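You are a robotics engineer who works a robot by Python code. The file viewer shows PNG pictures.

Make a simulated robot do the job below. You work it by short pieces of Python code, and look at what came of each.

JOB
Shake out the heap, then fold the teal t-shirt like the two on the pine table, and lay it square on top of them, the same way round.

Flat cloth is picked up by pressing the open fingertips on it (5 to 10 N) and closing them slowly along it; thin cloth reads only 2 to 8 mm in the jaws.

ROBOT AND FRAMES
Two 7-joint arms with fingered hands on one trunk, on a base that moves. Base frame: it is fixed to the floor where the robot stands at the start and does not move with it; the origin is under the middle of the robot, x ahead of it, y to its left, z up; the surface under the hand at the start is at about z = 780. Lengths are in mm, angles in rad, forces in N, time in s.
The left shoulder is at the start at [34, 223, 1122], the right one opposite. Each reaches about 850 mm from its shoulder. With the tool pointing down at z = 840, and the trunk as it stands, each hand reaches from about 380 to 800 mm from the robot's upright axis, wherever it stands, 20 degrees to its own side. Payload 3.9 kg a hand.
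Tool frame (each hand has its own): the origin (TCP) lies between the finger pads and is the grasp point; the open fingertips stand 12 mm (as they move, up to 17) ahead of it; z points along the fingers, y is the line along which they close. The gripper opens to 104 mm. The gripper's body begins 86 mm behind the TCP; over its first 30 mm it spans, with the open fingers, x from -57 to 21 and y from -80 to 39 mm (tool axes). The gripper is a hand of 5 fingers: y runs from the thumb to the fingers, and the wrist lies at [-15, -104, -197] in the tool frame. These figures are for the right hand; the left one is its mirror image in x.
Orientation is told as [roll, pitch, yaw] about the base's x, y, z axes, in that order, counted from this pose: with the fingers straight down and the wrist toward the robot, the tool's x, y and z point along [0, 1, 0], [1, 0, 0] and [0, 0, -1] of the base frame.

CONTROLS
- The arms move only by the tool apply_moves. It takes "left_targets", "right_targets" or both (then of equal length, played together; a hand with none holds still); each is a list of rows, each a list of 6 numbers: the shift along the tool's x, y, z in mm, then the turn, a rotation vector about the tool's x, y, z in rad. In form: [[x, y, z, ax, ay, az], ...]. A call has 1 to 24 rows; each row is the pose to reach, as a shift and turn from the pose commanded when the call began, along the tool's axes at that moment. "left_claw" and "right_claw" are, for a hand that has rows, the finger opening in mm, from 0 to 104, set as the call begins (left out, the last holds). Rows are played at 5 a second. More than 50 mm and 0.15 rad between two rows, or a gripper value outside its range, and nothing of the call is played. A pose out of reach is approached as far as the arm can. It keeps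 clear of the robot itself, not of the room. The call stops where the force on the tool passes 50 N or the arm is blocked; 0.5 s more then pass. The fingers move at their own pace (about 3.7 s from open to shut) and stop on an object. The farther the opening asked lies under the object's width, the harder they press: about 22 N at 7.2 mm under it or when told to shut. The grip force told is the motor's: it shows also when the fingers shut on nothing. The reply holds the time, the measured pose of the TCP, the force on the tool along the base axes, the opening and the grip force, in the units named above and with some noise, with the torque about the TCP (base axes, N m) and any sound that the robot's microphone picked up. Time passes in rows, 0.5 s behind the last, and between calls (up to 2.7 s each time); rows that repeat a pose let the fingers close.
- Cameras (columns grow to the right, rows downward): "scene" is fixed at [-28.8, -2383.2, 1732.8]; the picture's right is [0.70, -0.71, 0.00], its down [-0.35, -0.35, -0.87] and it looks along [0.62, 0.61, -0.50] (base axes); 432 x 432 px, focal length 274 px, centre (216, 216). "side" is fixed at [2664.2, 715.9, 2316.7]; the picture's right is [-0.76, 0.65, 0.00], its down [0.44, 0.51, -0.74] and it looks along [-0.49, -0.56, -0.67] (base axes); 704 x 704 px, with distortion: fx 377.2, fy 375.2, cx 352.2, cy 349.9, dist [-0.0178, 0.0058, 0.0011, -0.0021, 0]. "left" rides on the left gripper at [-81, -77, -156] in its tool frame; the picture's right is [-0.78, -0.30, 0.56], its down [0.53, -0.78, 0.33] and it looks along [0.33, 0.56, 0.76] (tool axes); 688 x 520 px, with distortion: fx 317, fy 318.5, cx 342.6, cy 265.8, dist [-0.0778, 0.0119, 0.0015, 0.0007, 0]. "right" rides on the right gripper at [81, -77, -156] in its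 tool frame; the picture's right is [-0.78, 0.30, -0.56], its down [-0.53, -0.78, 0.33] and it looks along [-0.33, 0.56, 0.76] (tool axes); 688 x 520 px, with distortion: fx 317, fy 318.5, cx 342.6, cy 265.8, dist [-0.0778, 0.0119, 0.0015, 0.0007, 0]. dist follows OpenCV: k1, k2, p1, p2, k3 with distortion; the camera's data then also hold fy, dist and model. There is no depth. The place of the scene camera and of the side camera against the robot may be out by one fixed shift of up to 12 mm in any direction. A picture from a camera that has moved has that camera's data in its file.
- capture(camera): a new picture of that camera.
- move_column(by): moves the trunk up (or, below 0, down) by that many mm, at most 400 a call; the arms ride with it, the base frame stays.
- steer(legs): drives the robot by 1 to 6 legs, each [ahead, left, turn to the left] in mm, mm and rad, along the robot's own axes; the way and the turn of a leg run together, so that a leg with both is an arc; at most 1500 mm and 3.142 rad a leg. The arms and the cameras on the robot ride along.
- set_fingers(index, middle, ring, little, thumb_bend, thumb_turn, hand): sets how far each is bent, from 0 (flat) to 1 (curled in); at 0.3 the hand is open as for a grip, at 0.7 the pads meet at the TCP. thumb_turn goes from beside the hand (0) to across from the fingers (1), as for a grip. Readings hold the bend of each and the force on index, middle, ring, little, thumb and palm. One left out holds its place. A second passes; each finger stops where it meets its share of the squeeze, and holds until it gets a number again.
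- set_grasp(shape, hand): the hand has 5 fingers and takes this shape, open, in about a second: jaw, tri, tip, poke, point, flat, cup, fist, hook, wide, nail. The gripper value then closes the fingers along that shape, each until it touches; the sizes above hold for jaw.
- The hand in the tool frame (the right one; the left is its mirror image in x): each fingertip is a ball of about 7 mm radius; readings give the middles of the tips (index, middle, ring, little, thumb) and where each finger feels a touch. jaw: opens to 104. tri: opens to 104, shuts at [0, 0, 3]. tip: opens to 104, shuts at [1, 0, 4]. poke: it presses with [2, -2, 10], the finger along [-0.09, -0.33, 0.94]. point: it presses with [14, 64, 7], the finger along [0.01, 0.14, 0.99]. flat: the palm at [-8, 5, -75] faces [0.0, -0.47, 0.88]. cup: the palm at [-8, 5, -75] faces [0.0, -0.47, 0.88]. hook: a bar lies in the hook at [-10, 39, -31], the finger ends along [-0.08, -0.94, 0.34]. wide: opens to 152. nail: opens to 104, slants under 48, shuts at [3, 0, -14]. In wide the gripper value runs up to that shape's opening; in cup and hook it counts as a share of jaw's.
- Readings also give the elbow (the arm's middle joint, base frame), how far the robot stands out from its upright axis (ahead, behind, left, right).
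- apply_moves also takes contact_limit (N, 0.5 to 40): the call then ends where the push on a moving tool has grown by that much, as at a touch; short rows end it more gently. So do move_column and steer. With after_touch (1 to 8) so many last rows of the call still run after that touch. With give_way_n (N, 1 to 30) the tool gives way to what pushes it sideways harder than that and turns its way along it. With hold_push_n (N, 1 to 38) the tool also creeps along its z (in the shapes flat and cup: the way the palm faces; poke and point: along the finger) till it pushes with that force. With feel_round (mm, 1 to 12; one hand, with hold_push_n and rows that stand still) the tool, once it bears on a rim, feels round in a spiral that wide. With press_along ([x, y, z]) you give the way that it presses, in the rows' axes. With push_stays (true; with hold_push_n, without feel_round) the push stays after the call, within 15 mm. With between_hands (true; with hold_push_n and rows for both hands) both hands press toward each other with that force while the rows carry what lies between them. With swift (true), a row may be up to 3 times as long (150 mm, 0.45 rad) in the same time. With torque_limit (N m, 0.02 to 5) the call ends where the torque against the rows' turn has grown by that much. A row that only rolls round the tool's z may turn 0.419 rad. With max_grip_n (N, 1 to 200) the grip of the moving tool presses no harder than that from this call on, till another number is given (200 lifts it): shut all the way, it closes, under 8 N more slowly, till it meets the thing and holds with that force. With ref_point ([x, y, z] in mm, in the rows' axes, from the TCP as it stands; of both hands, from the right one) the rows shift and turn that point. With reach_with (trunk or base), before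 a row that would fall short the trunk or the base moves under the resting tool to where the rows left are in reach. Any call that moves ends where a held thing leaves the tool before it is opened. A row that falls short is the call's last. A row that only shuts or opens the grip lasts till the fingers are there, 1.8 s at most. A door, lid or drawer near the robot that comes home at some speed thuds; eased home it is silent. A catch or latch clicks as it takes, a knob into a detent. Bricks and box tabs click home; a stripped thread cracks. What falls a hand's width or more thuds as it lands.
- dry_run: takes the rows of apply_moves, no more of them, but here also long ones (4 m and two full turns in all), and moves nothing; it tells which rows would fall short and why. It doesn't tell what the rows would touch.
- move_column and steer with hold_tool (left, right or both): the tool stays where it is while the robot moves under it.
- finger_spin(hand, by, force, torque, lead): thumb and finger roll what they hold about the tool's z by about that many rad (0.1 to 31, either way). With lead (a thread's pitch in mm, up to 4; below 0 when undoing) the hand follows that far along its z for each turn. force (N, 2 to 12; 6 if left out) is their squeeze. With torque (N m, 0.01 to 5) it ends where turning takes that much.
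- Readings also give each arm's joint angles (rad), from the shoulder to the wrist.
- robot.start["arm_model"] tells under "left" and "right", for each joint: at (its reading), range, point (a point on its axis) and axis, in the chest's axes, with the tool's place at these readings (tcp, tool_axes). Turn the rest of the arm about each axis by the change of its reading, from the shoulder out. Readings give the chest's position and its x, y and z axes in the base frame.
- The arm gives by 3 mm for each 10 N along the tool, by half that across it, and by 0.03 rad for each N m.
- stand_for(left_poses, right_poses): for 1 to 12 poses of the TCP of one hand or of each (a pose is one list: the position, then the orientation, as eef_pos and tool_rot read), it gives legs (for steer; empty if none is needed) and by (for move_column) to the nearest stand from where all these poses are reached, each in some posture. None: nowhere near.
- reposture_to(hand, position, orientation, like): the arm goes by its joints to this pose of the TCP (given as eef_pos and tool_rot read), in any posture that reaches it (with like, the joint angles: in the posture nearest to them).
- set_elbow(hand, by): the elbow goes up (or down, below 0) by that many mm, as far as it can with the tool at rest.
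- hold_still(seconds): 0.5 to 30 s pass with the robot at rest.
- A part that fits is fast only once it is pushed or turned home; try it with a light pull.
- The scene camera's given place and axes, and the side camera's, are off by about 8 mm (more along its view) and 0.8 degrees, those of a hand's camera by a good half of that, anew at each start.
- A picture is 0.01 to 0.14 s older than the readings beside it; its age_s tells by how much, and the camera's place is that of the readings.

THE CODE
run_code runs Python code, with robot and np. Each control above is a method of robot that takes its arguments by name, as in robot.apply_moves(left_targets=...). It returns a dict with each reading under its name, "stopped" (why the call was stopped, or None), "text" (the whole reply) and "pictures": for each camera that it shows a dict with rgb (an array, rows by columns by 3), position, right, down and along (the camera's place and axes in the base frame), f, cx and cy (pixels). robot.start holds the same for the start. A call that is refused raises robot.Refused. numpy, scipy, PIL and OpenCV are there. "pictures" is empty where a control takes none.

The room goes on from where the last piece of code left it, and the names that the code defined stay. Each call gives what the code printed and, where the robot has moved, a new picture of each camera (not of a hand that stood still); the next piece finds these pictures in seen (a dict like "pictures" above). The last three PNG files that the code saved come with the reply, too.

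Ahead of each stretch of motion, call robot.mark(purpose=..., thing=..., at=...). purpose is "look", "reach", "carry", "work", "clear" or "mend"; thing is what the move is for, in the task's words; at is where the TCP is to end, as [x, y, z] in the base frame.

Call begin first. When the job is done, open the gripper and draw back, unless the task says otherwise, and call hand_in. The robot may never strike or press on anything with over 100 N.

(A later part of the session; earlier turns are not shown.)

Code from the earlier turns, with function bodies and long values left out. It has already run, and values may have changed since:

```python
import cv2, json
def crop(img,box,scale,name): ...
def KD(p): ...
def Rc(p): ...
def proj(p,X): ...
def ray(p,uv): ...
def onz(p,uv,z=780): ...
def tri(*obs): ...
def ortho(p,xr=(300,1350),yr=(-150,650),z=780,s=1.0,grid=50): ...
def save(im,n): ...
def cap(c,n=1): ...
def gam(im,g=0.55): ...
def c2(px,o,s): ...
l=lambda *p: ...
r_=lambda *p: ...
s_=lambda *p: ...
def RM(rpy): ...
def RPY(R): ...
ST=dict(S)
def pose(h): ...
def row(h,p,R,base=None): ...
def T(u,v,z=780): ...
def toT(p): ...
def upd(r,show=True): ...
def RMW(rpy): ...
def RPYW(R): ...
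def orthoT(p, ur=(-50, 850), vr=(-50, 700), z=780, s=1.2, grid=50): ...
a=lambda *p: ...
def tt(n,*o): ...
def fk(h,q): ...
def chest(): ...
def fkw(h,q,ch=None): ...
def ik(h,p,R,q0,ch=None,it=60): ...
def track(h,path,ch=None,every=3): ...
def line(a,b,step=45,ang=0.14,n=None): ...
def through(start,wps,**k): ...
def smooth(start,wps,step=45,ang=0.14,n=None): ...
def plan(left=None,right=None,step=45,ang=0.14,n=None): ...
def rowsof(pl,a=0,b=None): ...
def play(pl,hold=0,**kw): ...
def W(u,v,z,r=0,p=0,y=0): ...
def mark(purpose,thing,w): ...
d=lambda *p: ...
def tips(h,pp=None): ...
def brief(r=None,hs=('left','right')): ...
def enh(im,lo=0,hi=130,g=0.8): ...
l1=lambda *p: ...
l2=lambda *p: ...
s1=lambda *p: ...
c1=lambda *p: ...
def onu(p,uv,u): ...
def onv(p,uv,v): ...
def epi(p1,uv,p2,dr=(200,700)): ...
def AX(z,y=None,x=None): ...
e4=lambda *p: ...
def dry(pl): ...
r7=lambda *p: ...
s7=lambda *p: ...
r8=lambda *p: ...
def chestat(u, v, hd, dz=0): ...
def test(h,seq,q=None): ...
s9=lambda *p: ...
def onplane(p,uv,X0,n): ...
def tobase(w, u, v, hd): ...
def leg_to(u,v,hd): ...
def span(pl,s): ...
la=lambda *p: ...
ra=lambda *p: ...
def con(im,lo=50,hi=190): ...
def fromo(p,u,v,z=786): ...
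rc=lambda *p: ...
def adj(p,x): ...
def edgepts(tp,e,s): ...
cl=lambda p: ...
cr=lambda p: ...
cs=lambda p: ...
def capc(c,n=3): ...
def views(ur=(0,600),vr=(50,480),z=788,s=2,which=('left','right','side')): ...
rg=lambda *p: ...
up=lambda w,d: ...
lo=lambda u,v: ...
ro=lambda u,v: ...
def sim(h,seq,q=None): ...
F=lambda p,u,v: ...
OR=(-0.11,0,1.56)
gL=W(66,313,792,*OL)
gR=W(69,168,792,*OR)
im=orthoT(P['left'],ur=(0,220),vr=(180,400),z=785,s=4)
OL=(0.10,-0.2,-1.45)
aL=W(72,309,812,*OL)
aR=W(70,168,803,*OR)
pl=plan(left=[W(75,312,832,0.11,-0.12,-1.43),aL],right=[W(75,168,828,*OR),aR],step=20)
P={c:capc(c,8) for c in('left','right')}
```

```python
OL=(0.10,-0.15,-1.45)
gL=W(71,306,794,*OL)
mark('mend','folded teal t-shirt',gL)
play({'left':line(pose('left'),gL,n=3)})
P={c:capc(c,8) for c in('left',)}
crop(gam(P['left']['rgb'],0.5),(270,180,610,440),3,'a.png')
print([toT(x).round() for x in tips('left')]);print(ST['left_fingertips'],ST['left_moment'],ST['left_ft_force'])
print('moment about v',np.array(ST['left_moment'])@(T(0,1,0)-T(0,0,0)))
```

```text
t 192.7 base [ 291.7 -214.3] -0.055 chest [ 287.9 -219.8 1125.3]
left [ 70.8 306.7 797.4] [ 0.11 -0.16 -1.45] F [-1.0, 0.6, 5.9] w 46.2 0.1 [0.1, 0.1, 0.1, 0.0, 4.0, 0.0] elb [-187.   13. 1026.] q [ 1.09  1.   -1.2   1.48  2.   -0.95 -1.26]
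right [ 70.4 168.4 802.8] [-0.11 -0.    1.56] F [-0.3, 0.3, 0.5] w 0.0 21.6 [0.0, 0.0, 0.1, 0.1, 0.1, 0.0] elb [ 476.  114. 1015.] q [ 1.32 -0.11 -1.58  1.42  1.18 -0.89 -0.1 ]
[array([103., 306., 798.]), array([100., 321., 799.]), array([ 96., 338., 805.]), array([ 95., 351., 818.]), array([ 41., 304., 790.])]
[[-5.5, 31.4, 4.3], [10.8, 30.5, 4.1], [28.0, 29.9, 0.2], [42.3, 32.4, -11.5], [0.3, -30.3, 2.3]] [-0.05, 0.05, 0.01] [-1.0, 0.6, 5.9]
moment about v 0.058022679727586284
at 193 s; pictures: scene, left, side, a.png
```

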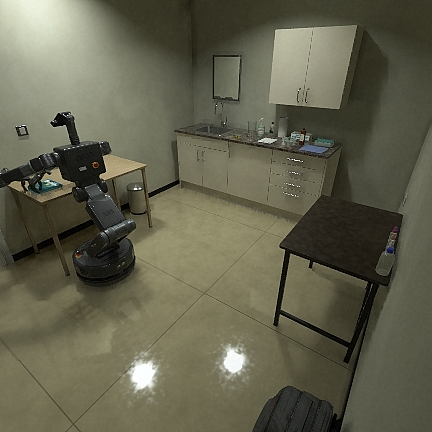

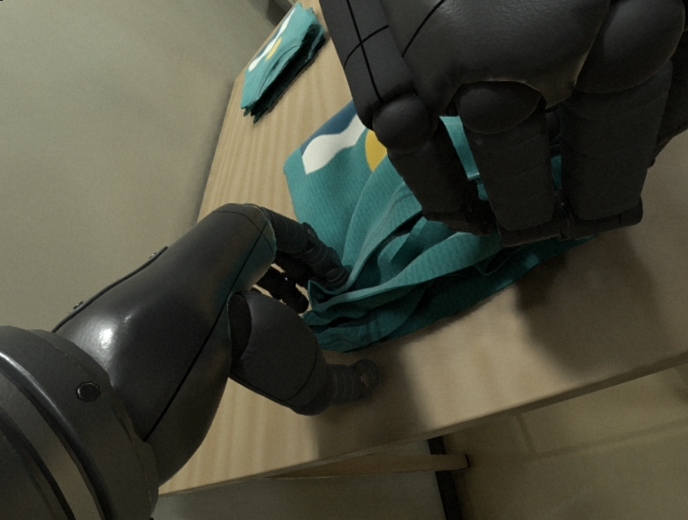

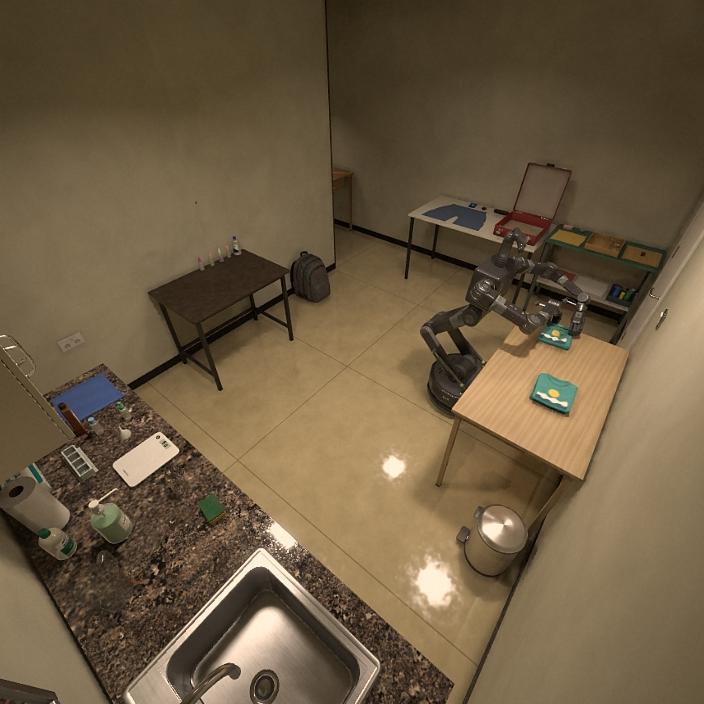

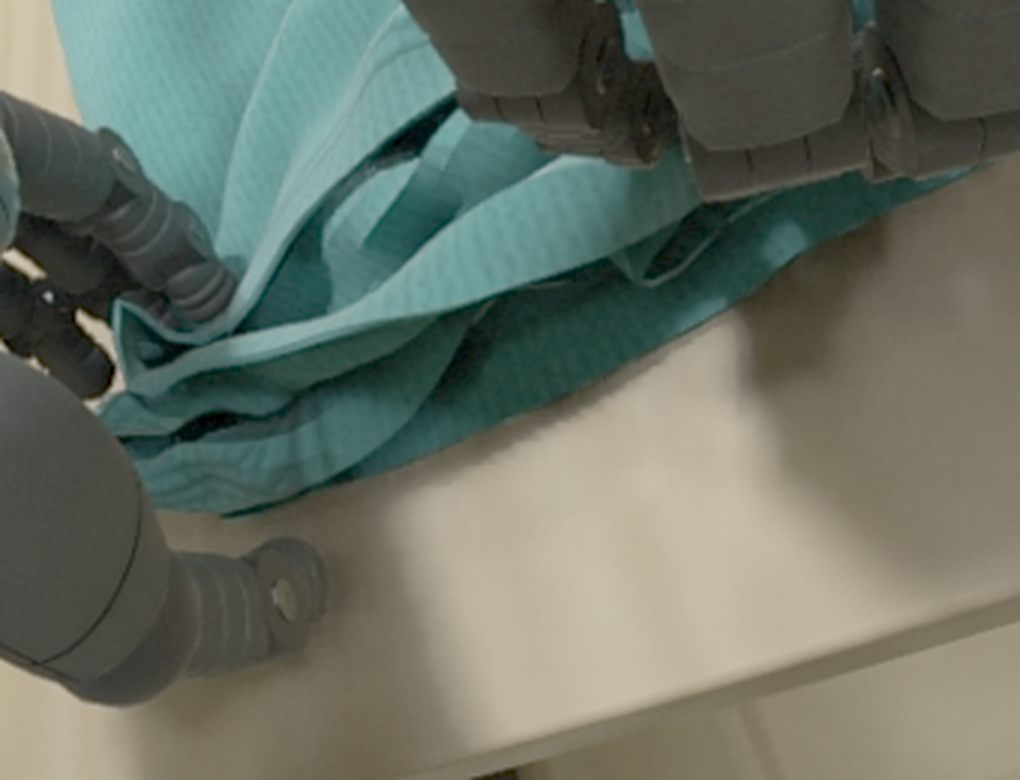

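```python
OL=(0.10,-0.28,-1.45)
g2=W(81,306,792,*OL)
mark('mend','folded teal t-shirt',W(95,309,870))
play({'left':line(gL,g2,n=7)+[g2]*3},left_claw=0)
print([toT(x).round() for x in tips('left')])
OL=(0.10,-0.18,-1.45)
pl=plan(left=[W(82,307,822,0.1,-0.25,-1.45),W(97,310,872,*OL)],right=[W(72,168,824,*OR),W(89,169,872,*OR)],step=20)
if dry(pl): play(pl)
P={c:capc(c,6) for c in('left','right','scene')}
crop(gam(P['left']['rgb'],0.5),(270,120,660,480),2.5,'a.png')
crop(gam(P['scene']['rgb'],0.7),(15,160,85,205),14,'c.png')
print([toT(x).round() for x in tips('left')])
```

```text
t 195.1 base [ 291.7 -214.3] -0.055 chest [ 287.9 -220.5 1125.2]
left [ 81.4 307.4 796.6] [ 0.1  -0.28 -1.45] F [0.7, 2.4, 13.4] w 0.0 22.1 [0.0, 0.0, 0.1, 0.1, 0.0, 0.0] elb [-184.    8. 1013.] q [ 1.01  0.99 -1.13  1.44  2.13 -0.94 -1.38]
right [ 70.3 168.  802.9] [-0.11 -0.    1.56] F [-0.8, 0.5, 0.4] w 0.0 22.1 [0.0, 0.1, 0.1, 0.1, 0.0, 0.0] elb [ 476.  114. 1015.] q [ 1.32 -0.11 -1.58  1.42  1.18 -0.89 -0.1 ]
[array([ 94., 304., 794.]), array([ 84., 320., 793.]), array([ 77., 334., 800.]), array([ 74., 348., 813.]), array([ 71., 306., 790.])]
4 rows: ['every row is in reach']
t 197.2 base [ 291.7 -214.3] -0.055 chest [ 287.7 -218.4 1123.7]
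left [ 97.3 308.5 863.8] [ 0.09 -0.18 -1.45] F [0.1, 0.1, -0.4] w 0.0 9.7 [0.0, 0.0, 0.0, 0.0, 0.0, 0.1] elb [-187.   23. 1048.] q [ 1.22  1.01 -1.2   1.58  1.99 -1.01 -1.09]
right [ 88.5 169.6 872.2] [-0.11  0.01  1.56] F [0.1, 0.6, -0.4] w 0.0 22.1 [0.1, 0.0, 0.0, 0.0, 0.0, 0.1] elb [ 494.  127. 1054.] q [ 1.44 -0.06 -1.5   1.54  1.28 -1.   -0.05]
[array([105., 303., 861.]), array([ 99., 320., 860.]), array([ 93., 335., 865.]), array([ 92., 350., 880.]), array([ 87., 307., 858.])]
at 197 s; pictures: scene, right, left, side, a.png, c.png
```

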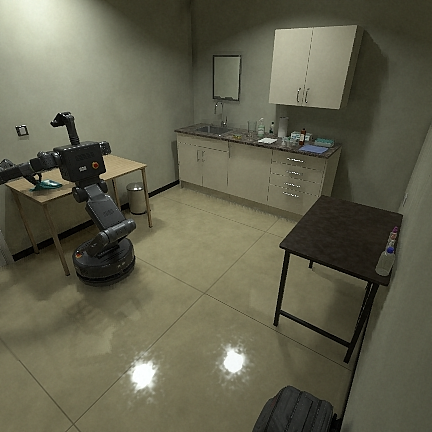

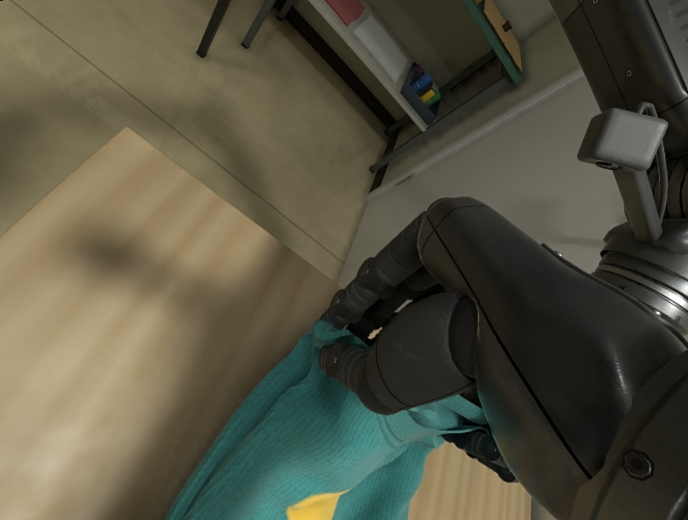

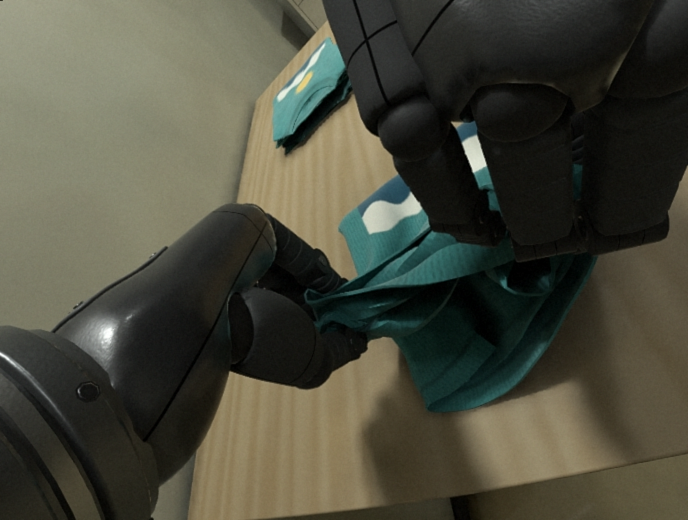

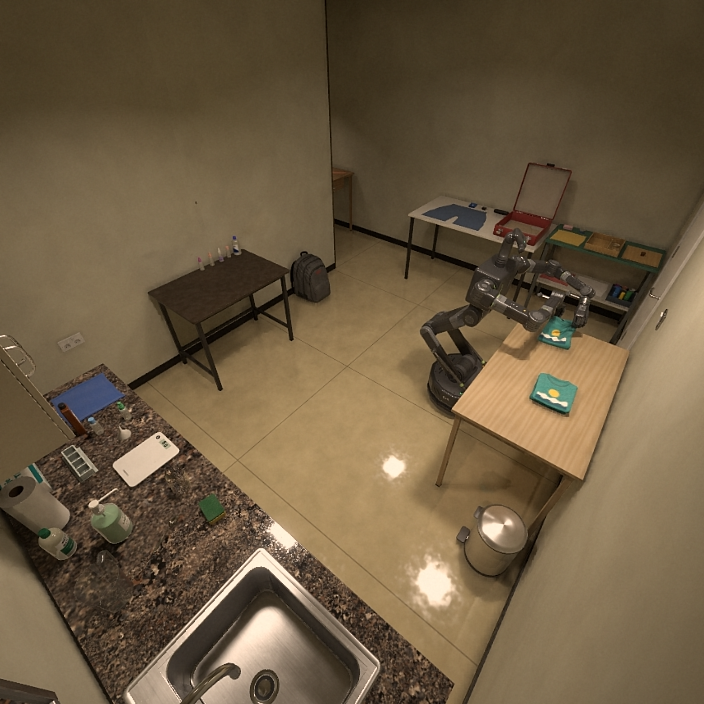

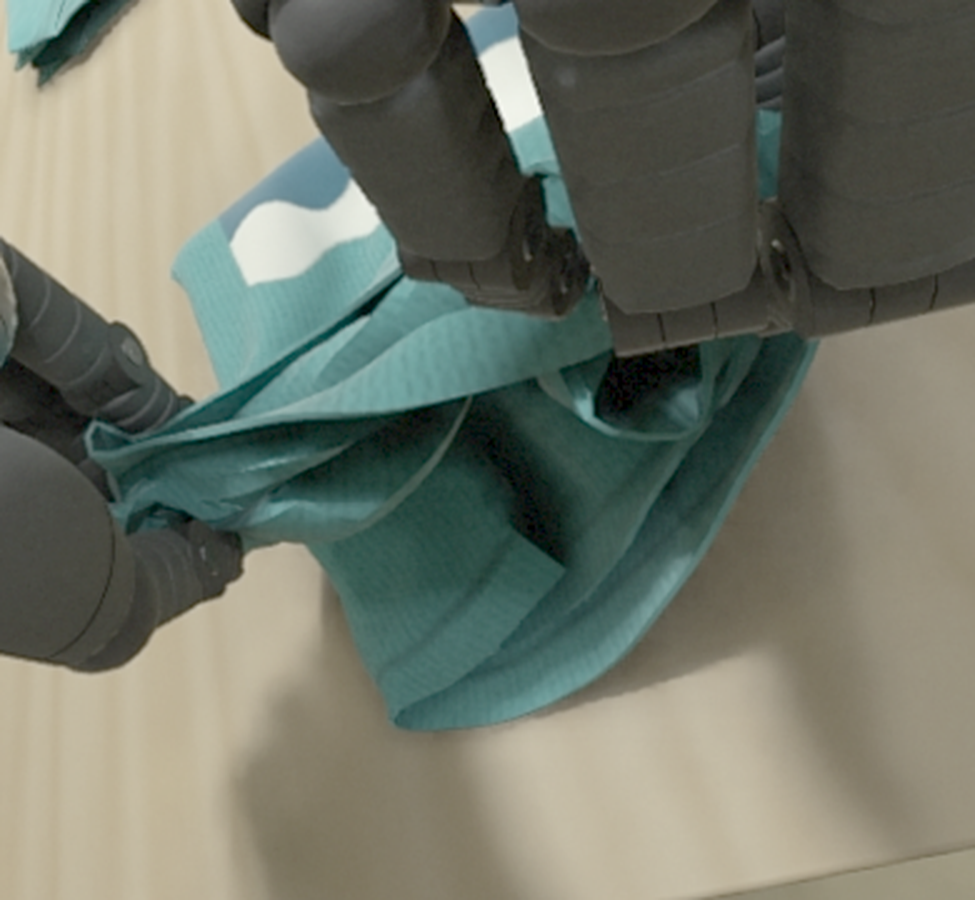

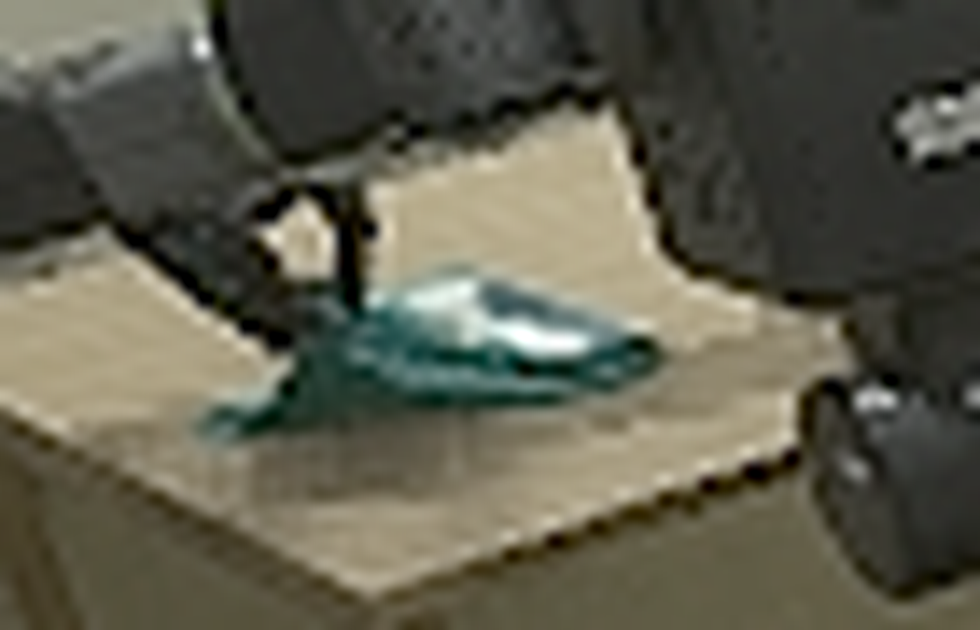

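```python
P['left']=capc('left',10)
save(gam(np.array(orthoT(P['left'],ur=(0,220),vr=(180,400),z=785,s=4)),0.6),'left.png')
print(toT(np.array(P['left']['position'])))
P['side']=capc('side',6)
crop(gam(P['side']['rgb'],0.7),(515,295,605,365),10,'c.png')
P['right']=capc('right',6)
crop(gam(P['right']['rgb'],0.6),(150,260,540,520),2.6,'b.png')
```

```text
[  5.1 203.6 997.2]
at 197 s; pictures: left.png, c.png, b.png
```

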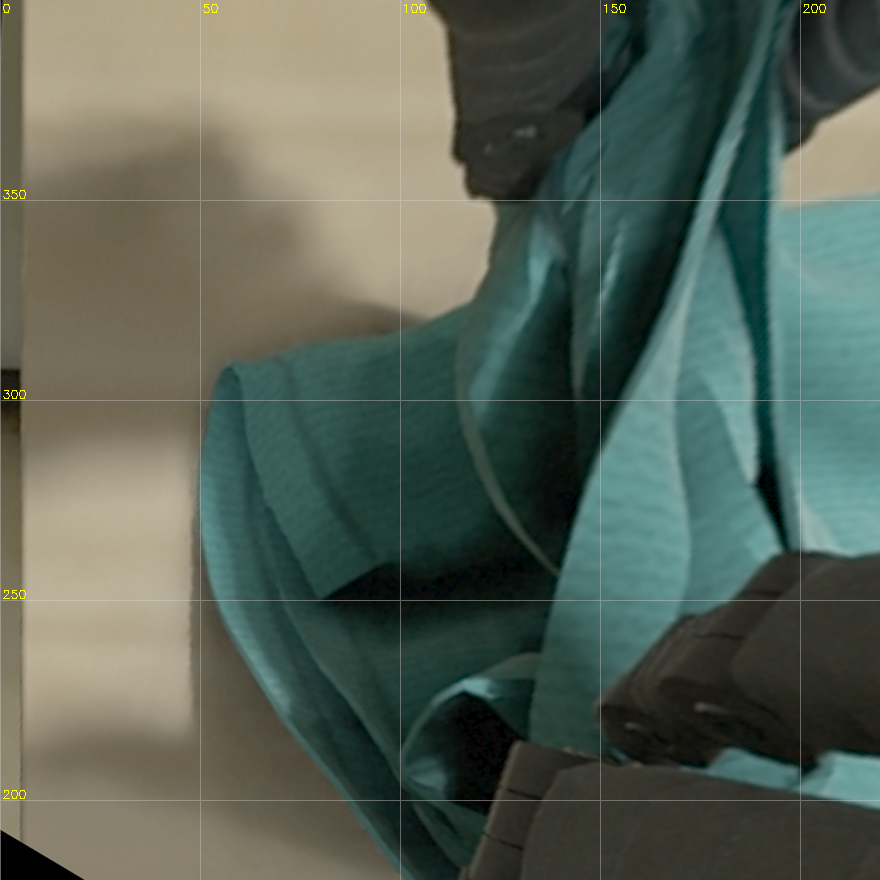

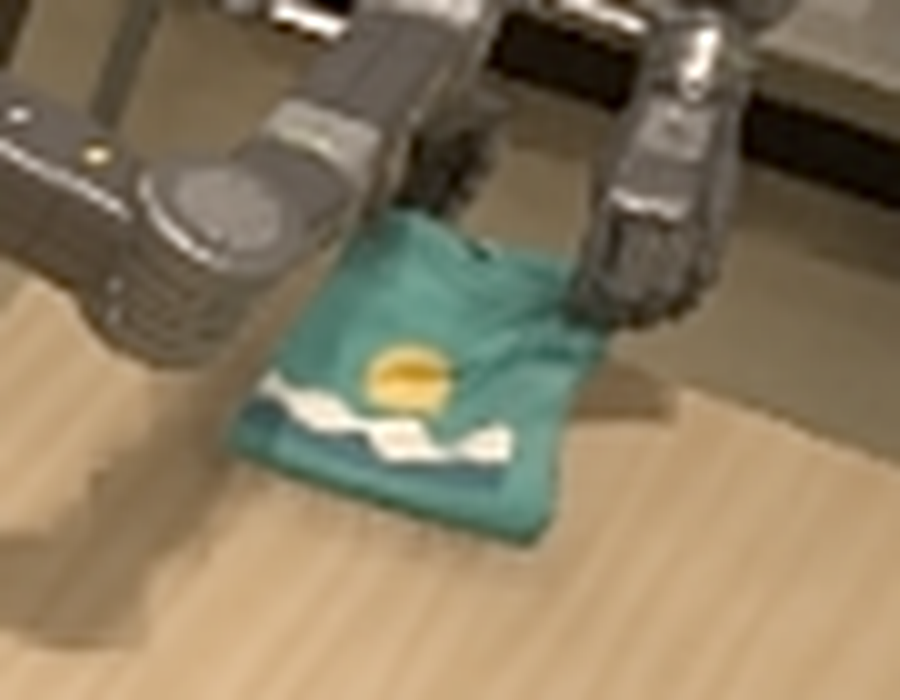

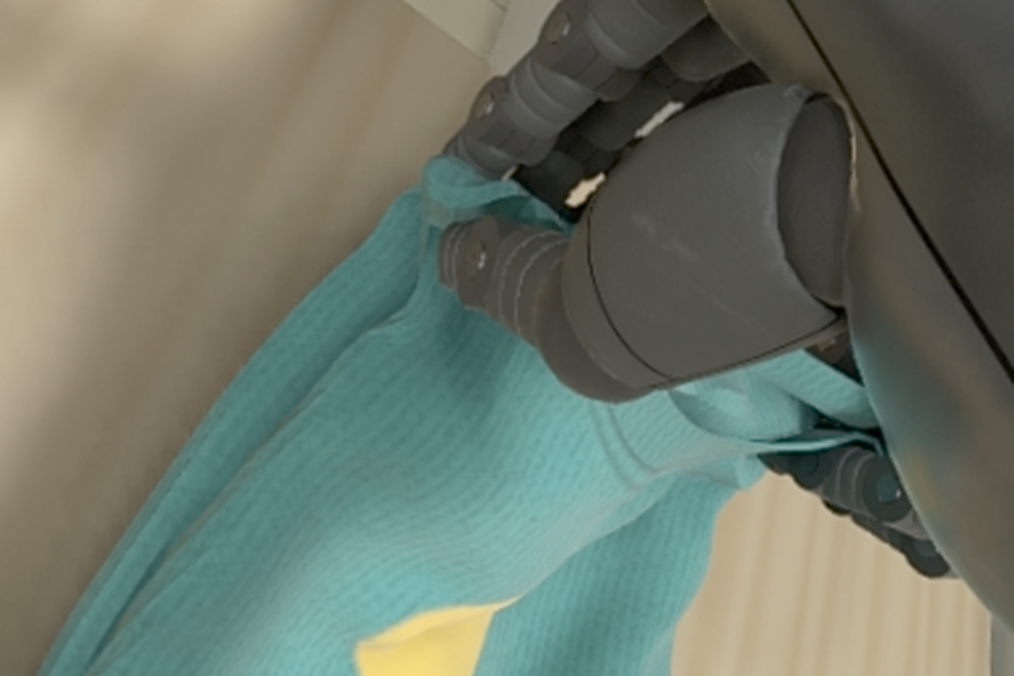

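```python
OL=(0.10,-0.28,-1.40)
aL=W(2,313,812,*OL);aR=W(-9,168,803,*OR)
mark('mend','folded teal t-shirt',aL)
pl=plan(left=[W(84,311,832,0.1,-0.2,-1.45),W(60,312,815,0.1,-0.24,-1.43),aL],right=[W(76,169,830,*OR),W(51,168,807,*OR),aR],step=18)
if dry(pl): play(pl)
P={c:capc(c,8) for c in('left','right','side')}
save(gam(np.array(orthoT(P['left'],ur=(-80,260),vr=(140,400),z=785,s=3)),0.6),'left.png')
crop(gam(P['left']['rgb'],0.5),(270,120,660,480),2.5,'a.png')
crop(gam(P['side']['rgb'],0.7),(515,295,605,365),10,'c.png')
print(toT(np.array(P['left']['position'])))
```

```text
8 rows: ['every row is in reach']
t 199.3 base [ 291.7 -214.3] -0.055 chest [ 286.5 -219.1 1124.5]
left [  1.5 313.  811.6] [ 0.1  -0.28 -1.4 ] F [0.6, -0.3, -0.7] w 0.0 9.8 [0.0, 0.1, 0.0, 0.0, 0.0, 0.0] elb [-204.  -12. 1030.] q [ 1.02  1.09 -1.1   1.34  2.25 -1.05 -1.5 ]
right [ -9.5 167.8 803.4] [-0.11  0.    1.56] F [-0.1, 0.5, -0.3] w 0.0 22.4 [0.0, 0.0, 0.1, 0.1, 0.0, 0.0] elb [ 394.   94. 1021.] q [ 1.31 -0.37 -1.58  1.09  1.23 -0.87 -0.18]
[-97.3 200.5 933.5]
at 200 s; pictures: scene, right, left, side, left.png, a.png, c.png
```

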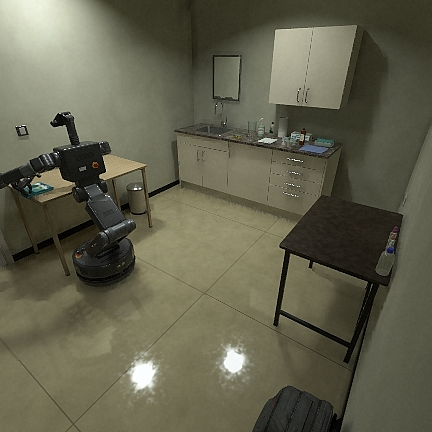

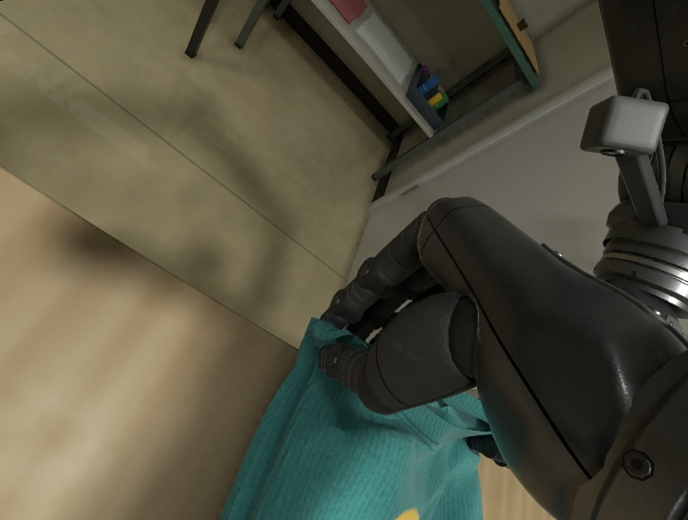

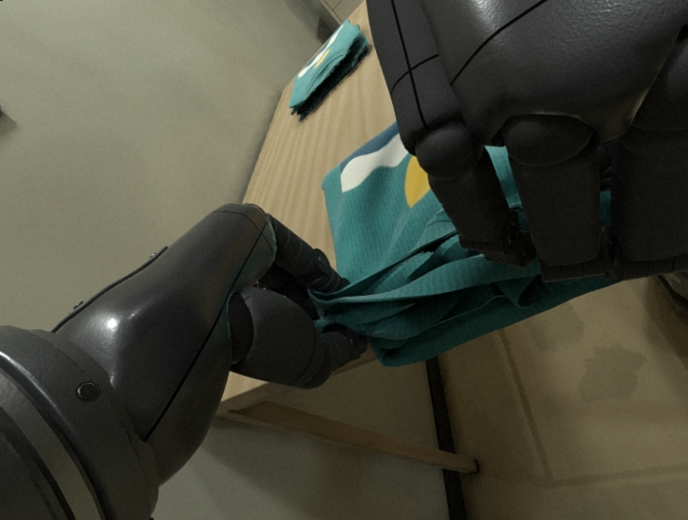

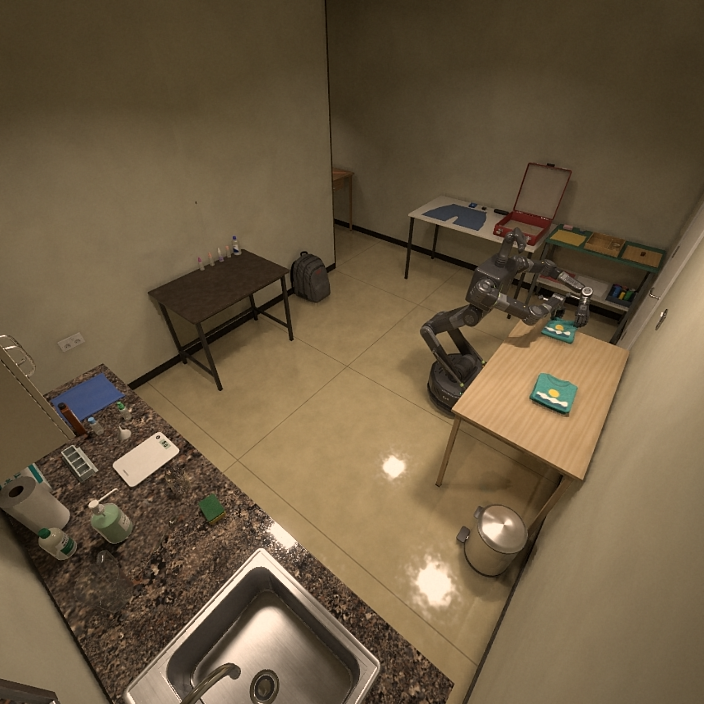

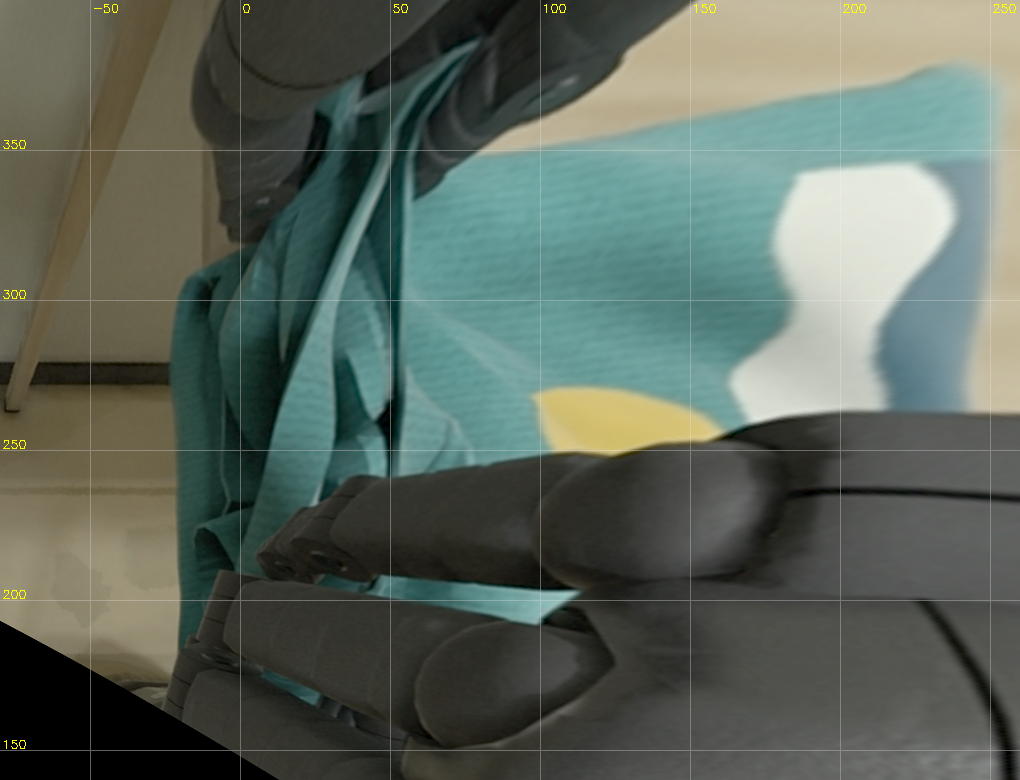

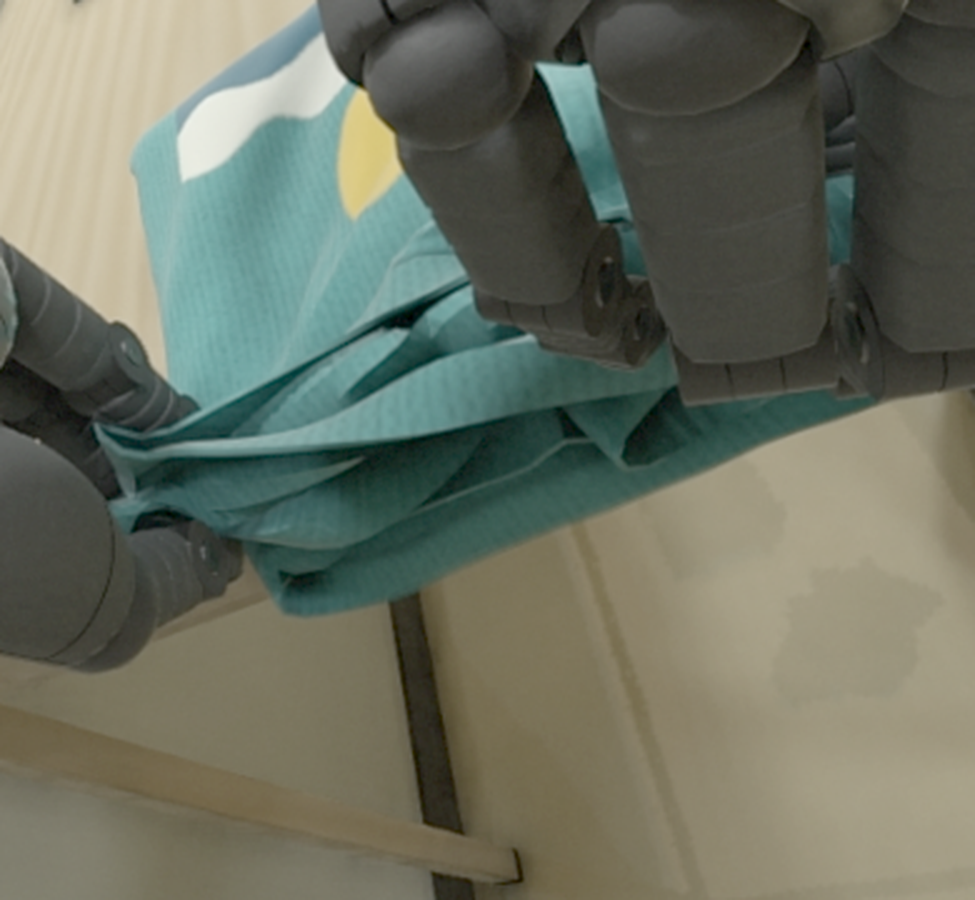

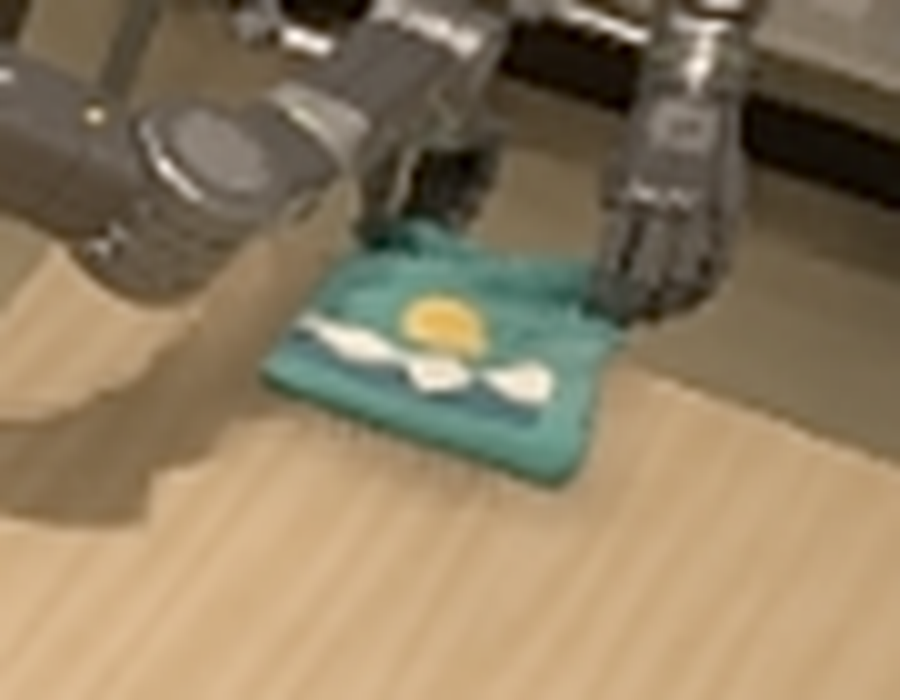

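```python
def TH(u,v,z,o,w):
    p,R=W(u,v,z,*o);return (p-R@np.array([0.3,-(w/2+7.5),2.3]),R)
O1=(0.10,-0.55,-1.38);O2=(0.10,-0.9,-1.36)
wp=[W(-3,306,818,0.1,-0.34,-1.40),TH(-48,297,796,O1,76),TH(-42,293,768,O2,76),TH(-7,293,767,O2,76),TH(-5,293,785,O2,76),TH(6,293,795,O2,76)]
for w in wp: print(toT(w[0]).round(), 'index',toT(w[0]+w[1]@np.array([-6,45,4])).round())
test('left',[(chest(),w) for w in wp])
dry(plan(left=wp,step=20))
```

```text
[ -3. 306. 818.] index [ 41. 308. 829.]
[-11. 304. 822.] index [ 30. 306. 841.]
[-16. 298. 805.] index [ 16. 299. 837.]
[ 19. 298. 804.] index [ 51. 299. 836.]
[ 21. 298. 822.] index [ 53. 299. 854.]
[ 32. 298. 832.] index [ 64. 299. 864.]
left [ -3. 306. 818.] err 0 0.0 q [ 0.98  1.12 -1.07  1.33  2.33 -1.07 -1.57] elb [-210.  -20. 1028.] wr [-164.  274.  970.]
left [-11. 304. 822.] err 0 0.0 q [ 0.85  1.11 -0.97  1.22  2.57 -1.14 -1.76] elb [-210.  -30. 1013.] wr [-199.  263.  936.]
left [-16. 298. 805.] err 0 0.0 q [ 0.7   0.97 -0.85  0.94  2.86 -1.38 -2.02] elb [-184.  -27.  966.] wr [-230.  248.  846.]
left [ 19. 298. 804.] err 0 0.0 q [ 0.67  0.96 -0.85  1.06  2.86 -1.26 -2.02] elb [-185.  -32.  962.] wr [-195.  248.  845.]
left [ 21. 298. 822.] err 0 0.0 q [ 0.67  1.   -0.83  1.13  2.86 -1.23 -1.98] elb [-192.  -36.  969.] wr [-193.  248.  863.]
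left [ 32. 298. 832.] err 0 0.0 q [ 0.66  1.01 -0.83  1.19  2.86 -1.18 -1.96] elb [-194.  -39.  972.] wr [-182.  248.  873.]
8 rows: ['every row is in reach']
at 200 s; pictures: scene, side
```

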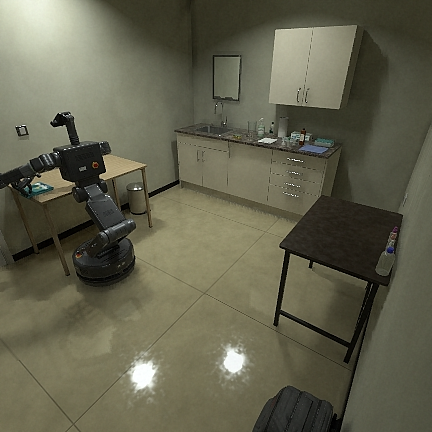

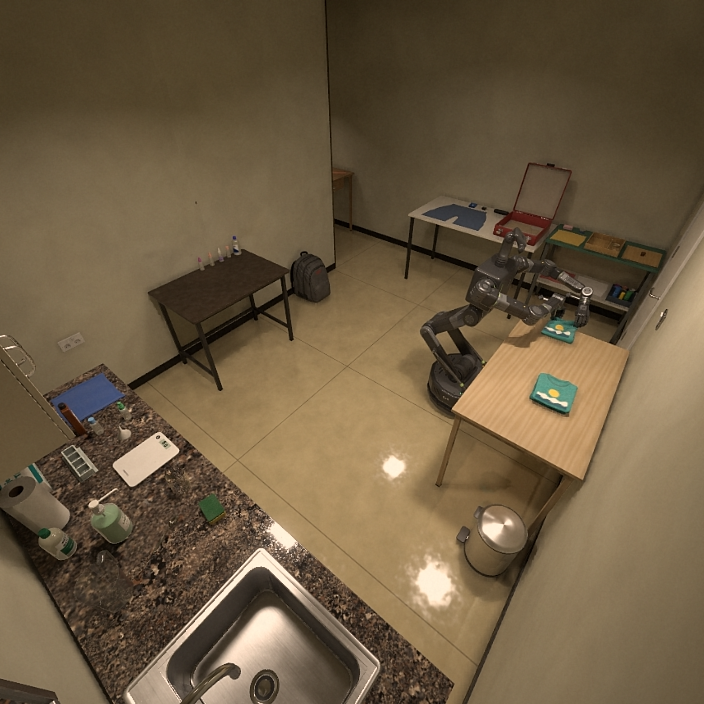

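```python
def IX(u,v,z,o,w):
    p,R=W(u,v,z,*o);return (p-R@np.array([-6,w/2+7,4]),R)
path=[]
for k in range(1,14):
    w_=min(76,28*0.2*(k+1));pt=np.interp(k,[0,1,13],[-0.28,-0.28,-0.9]);yw=np.interp(k,[0,13],[-1.40,-1.36])
    iu=np.interp(k,[0,3,7,13],[8,7,0,15]);iv=np.interp(k,[0,3,7,13],[307,301,299,299]);iz=np.interp(k,[0,3,7,13],[810,813,823,837])
    path.append(IX(iu,iv,iz,(0.1,pt,yw),w_))
print([tuple(toT(p).round()) for p,_ in path[:3]],toT(pose('left')[0]))
mark('mend','folded teal t-shirt',path[-1])
if dry({'left':path}): play({'left':path},left_claw=76)
P={c:capc(c,8) for c in('left','right')}
crop(gam(P['left']['rgb'],0.5),(250,120,660,480),2.4,'a.png')
crop(gam(P['right']['rgb'],0.6),(200,260,560,520),2.6,'b.png')
save(gam(np.array(orthoT(P['left'],ur=(-80,260),vr=(140,400),z=785,s=3)),0.6),'left.png')
print([toT(x).round() for x in tips('left')]);print(toT(np.array(P['left']['position'])))
```

```text
[(np.float64(-6.0), np.float64(308.0), np.float64(812.0)), (np.float64(-9.0), np.float64(306.0), np.float64(811.0)), (np.float64(-12.0), np.float64(303.0), np.float64(810.0))] [  1.5 313.  811.6]
13 rows: ['every row is in reach']
t 202.9 base [ 291.7 -214.3] -0.055 chest [ 286.8 -218.7 1123.4]
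left [-17.  298.4 805.3] [ 0.1  -0.9  -1.36] F [0.7, -0.2, 0.5] w 76.7 0.1 [0.1, 0.0, 0.1, 0.0, 0.0, 0.0] elb [-176.  -36.  947.] q [ 0.6   0.92 -0.6   0.96  2.68 -1.4  -1.93]
right [ -9.1 168.  803.6] [-0.11 -0.    1.56] F [0.0, 0.1, 0.4] w 0.0 21.7 [0.0, 0.0, 0.1, 0.0, 0.0, 0.0] elb [ 394.   95. 1021.] q [ 1.31 -0.37 -1.58  1.1   1.23 -0.88 -0.18]
[array([ 15., 298., 837.]), array([ 10., 316., 838.]), array([  3., 330., 843.]), array([-11., 341., 853.]), array([-42., 293., 766.])]
[-159.8  171.6  837.5]
at 203 s; pictures: scene, left, side, a.png, b.png, left.png
```

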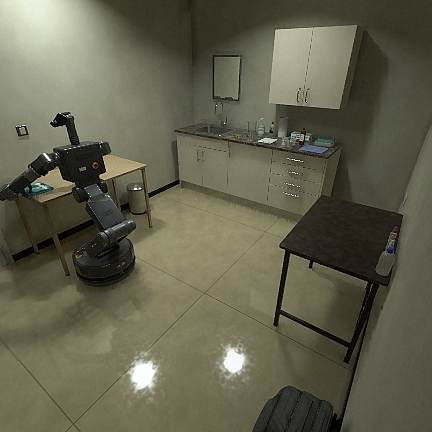

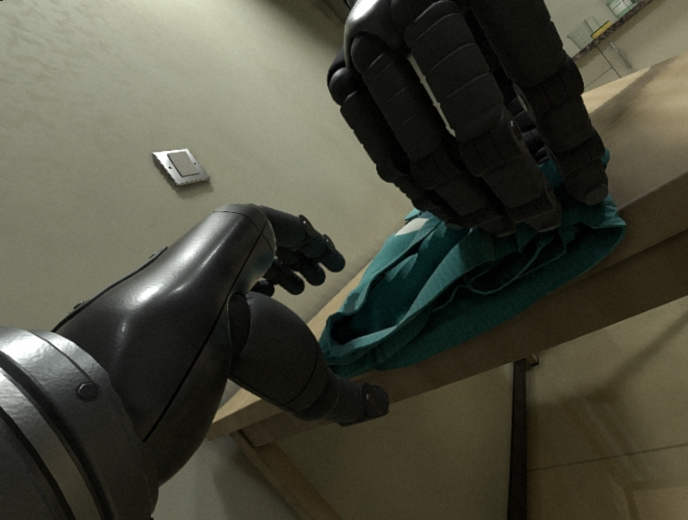

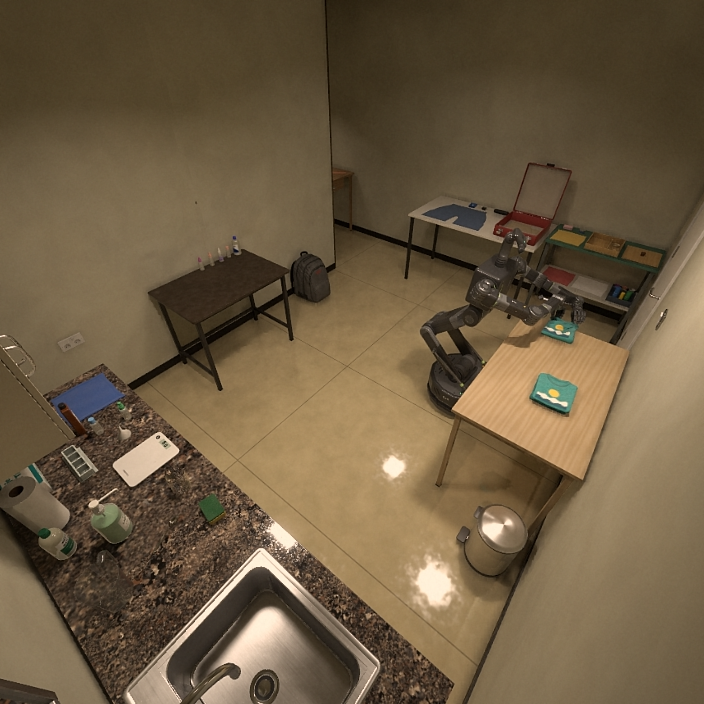

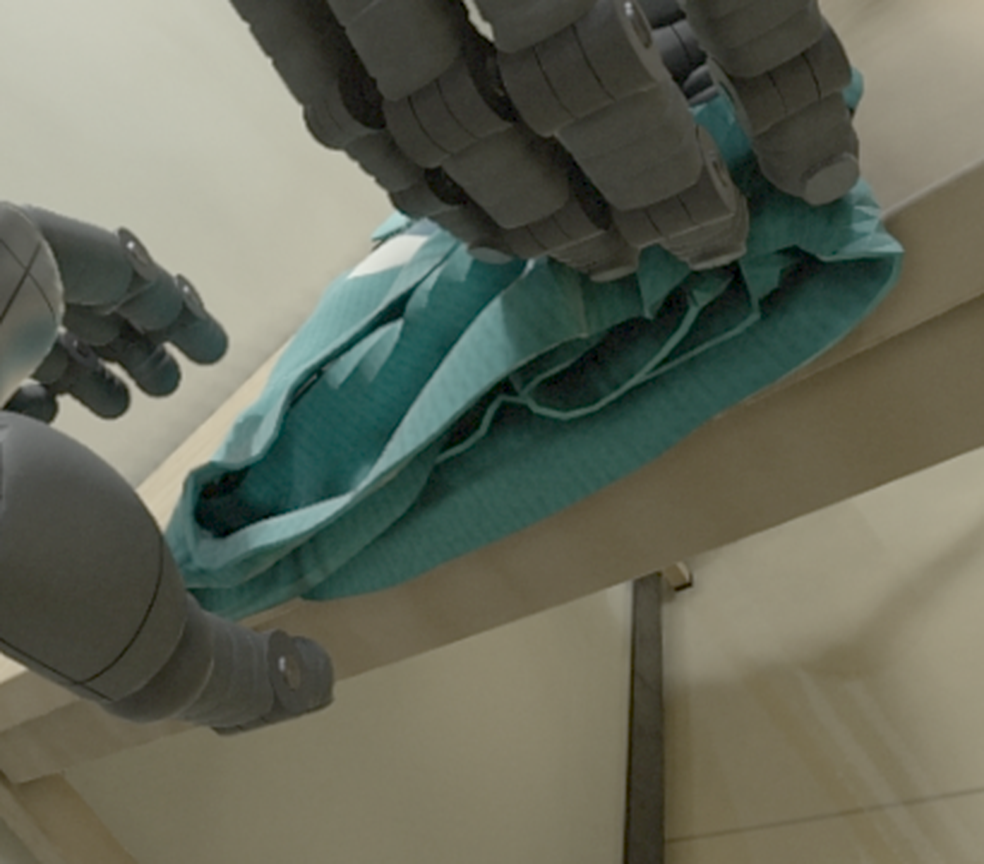

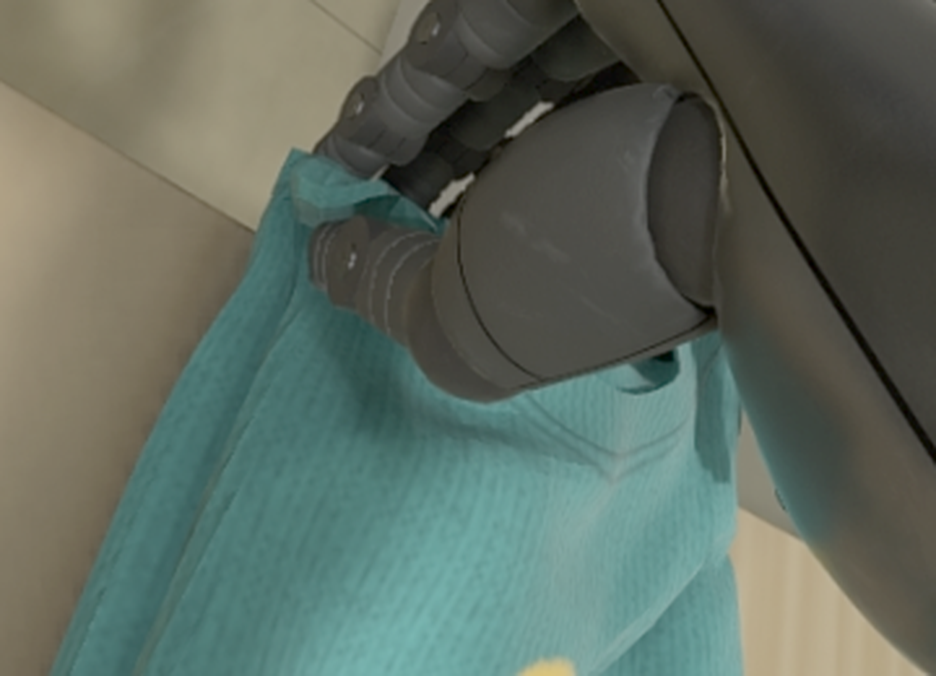

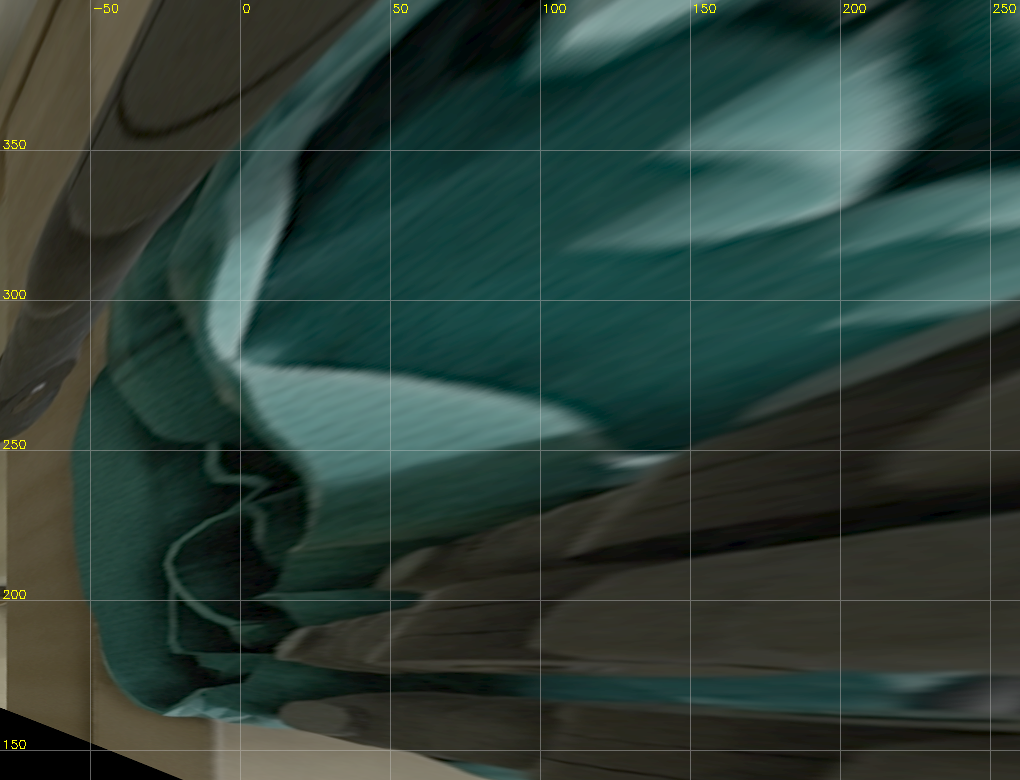

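```python
p=P['left']
def vert(p,u,vr=(120,400),zr=(720,870),s=3.5):
    vs=np.arange(vr[1],vr[0],-1/s);zs=np.arange(zr[1],zr[0],-1/s)
    VV,ZZ=np.meshgrid(vs,zs);o=T(u,0,0);ev=T(u,1,0)-o
    X=o+VV[...,None]*ev+ZZ[...,None]*np.array([0,0,1.])
    px=np.array(proj(p,X.reshape(-1,3))).reshape(X.shape[0],X.shape[1],2).astype(np.float32)
    im=gam(cv2.remap(p['rgb'],px[...,0],px[...,1],cv2.INTER_CUBIC),0.5).copy()
    for v in range(vr[0]//20*20+20,vr[1],20):
        x=int((vr[1]-v)*s);im[:,x]=im[:,x]//2+100;cv2.putText(im,str(v),(x+2,12),0,.4,(255,255,0))
    for z in range(zr[0]//20*20+20,zr[1],20):
        y=int((zr[1]-z)*s);im[y]=im[y]//2+100;cv2.putText(im,str(z),(2,y-2),0,.4,(255,255,0))
    return im
import cv2
save(np.vstack([vert(p,-15),vert(p,6)]),'a.png')
```

```text
at 203 s; pictures: a.png
```

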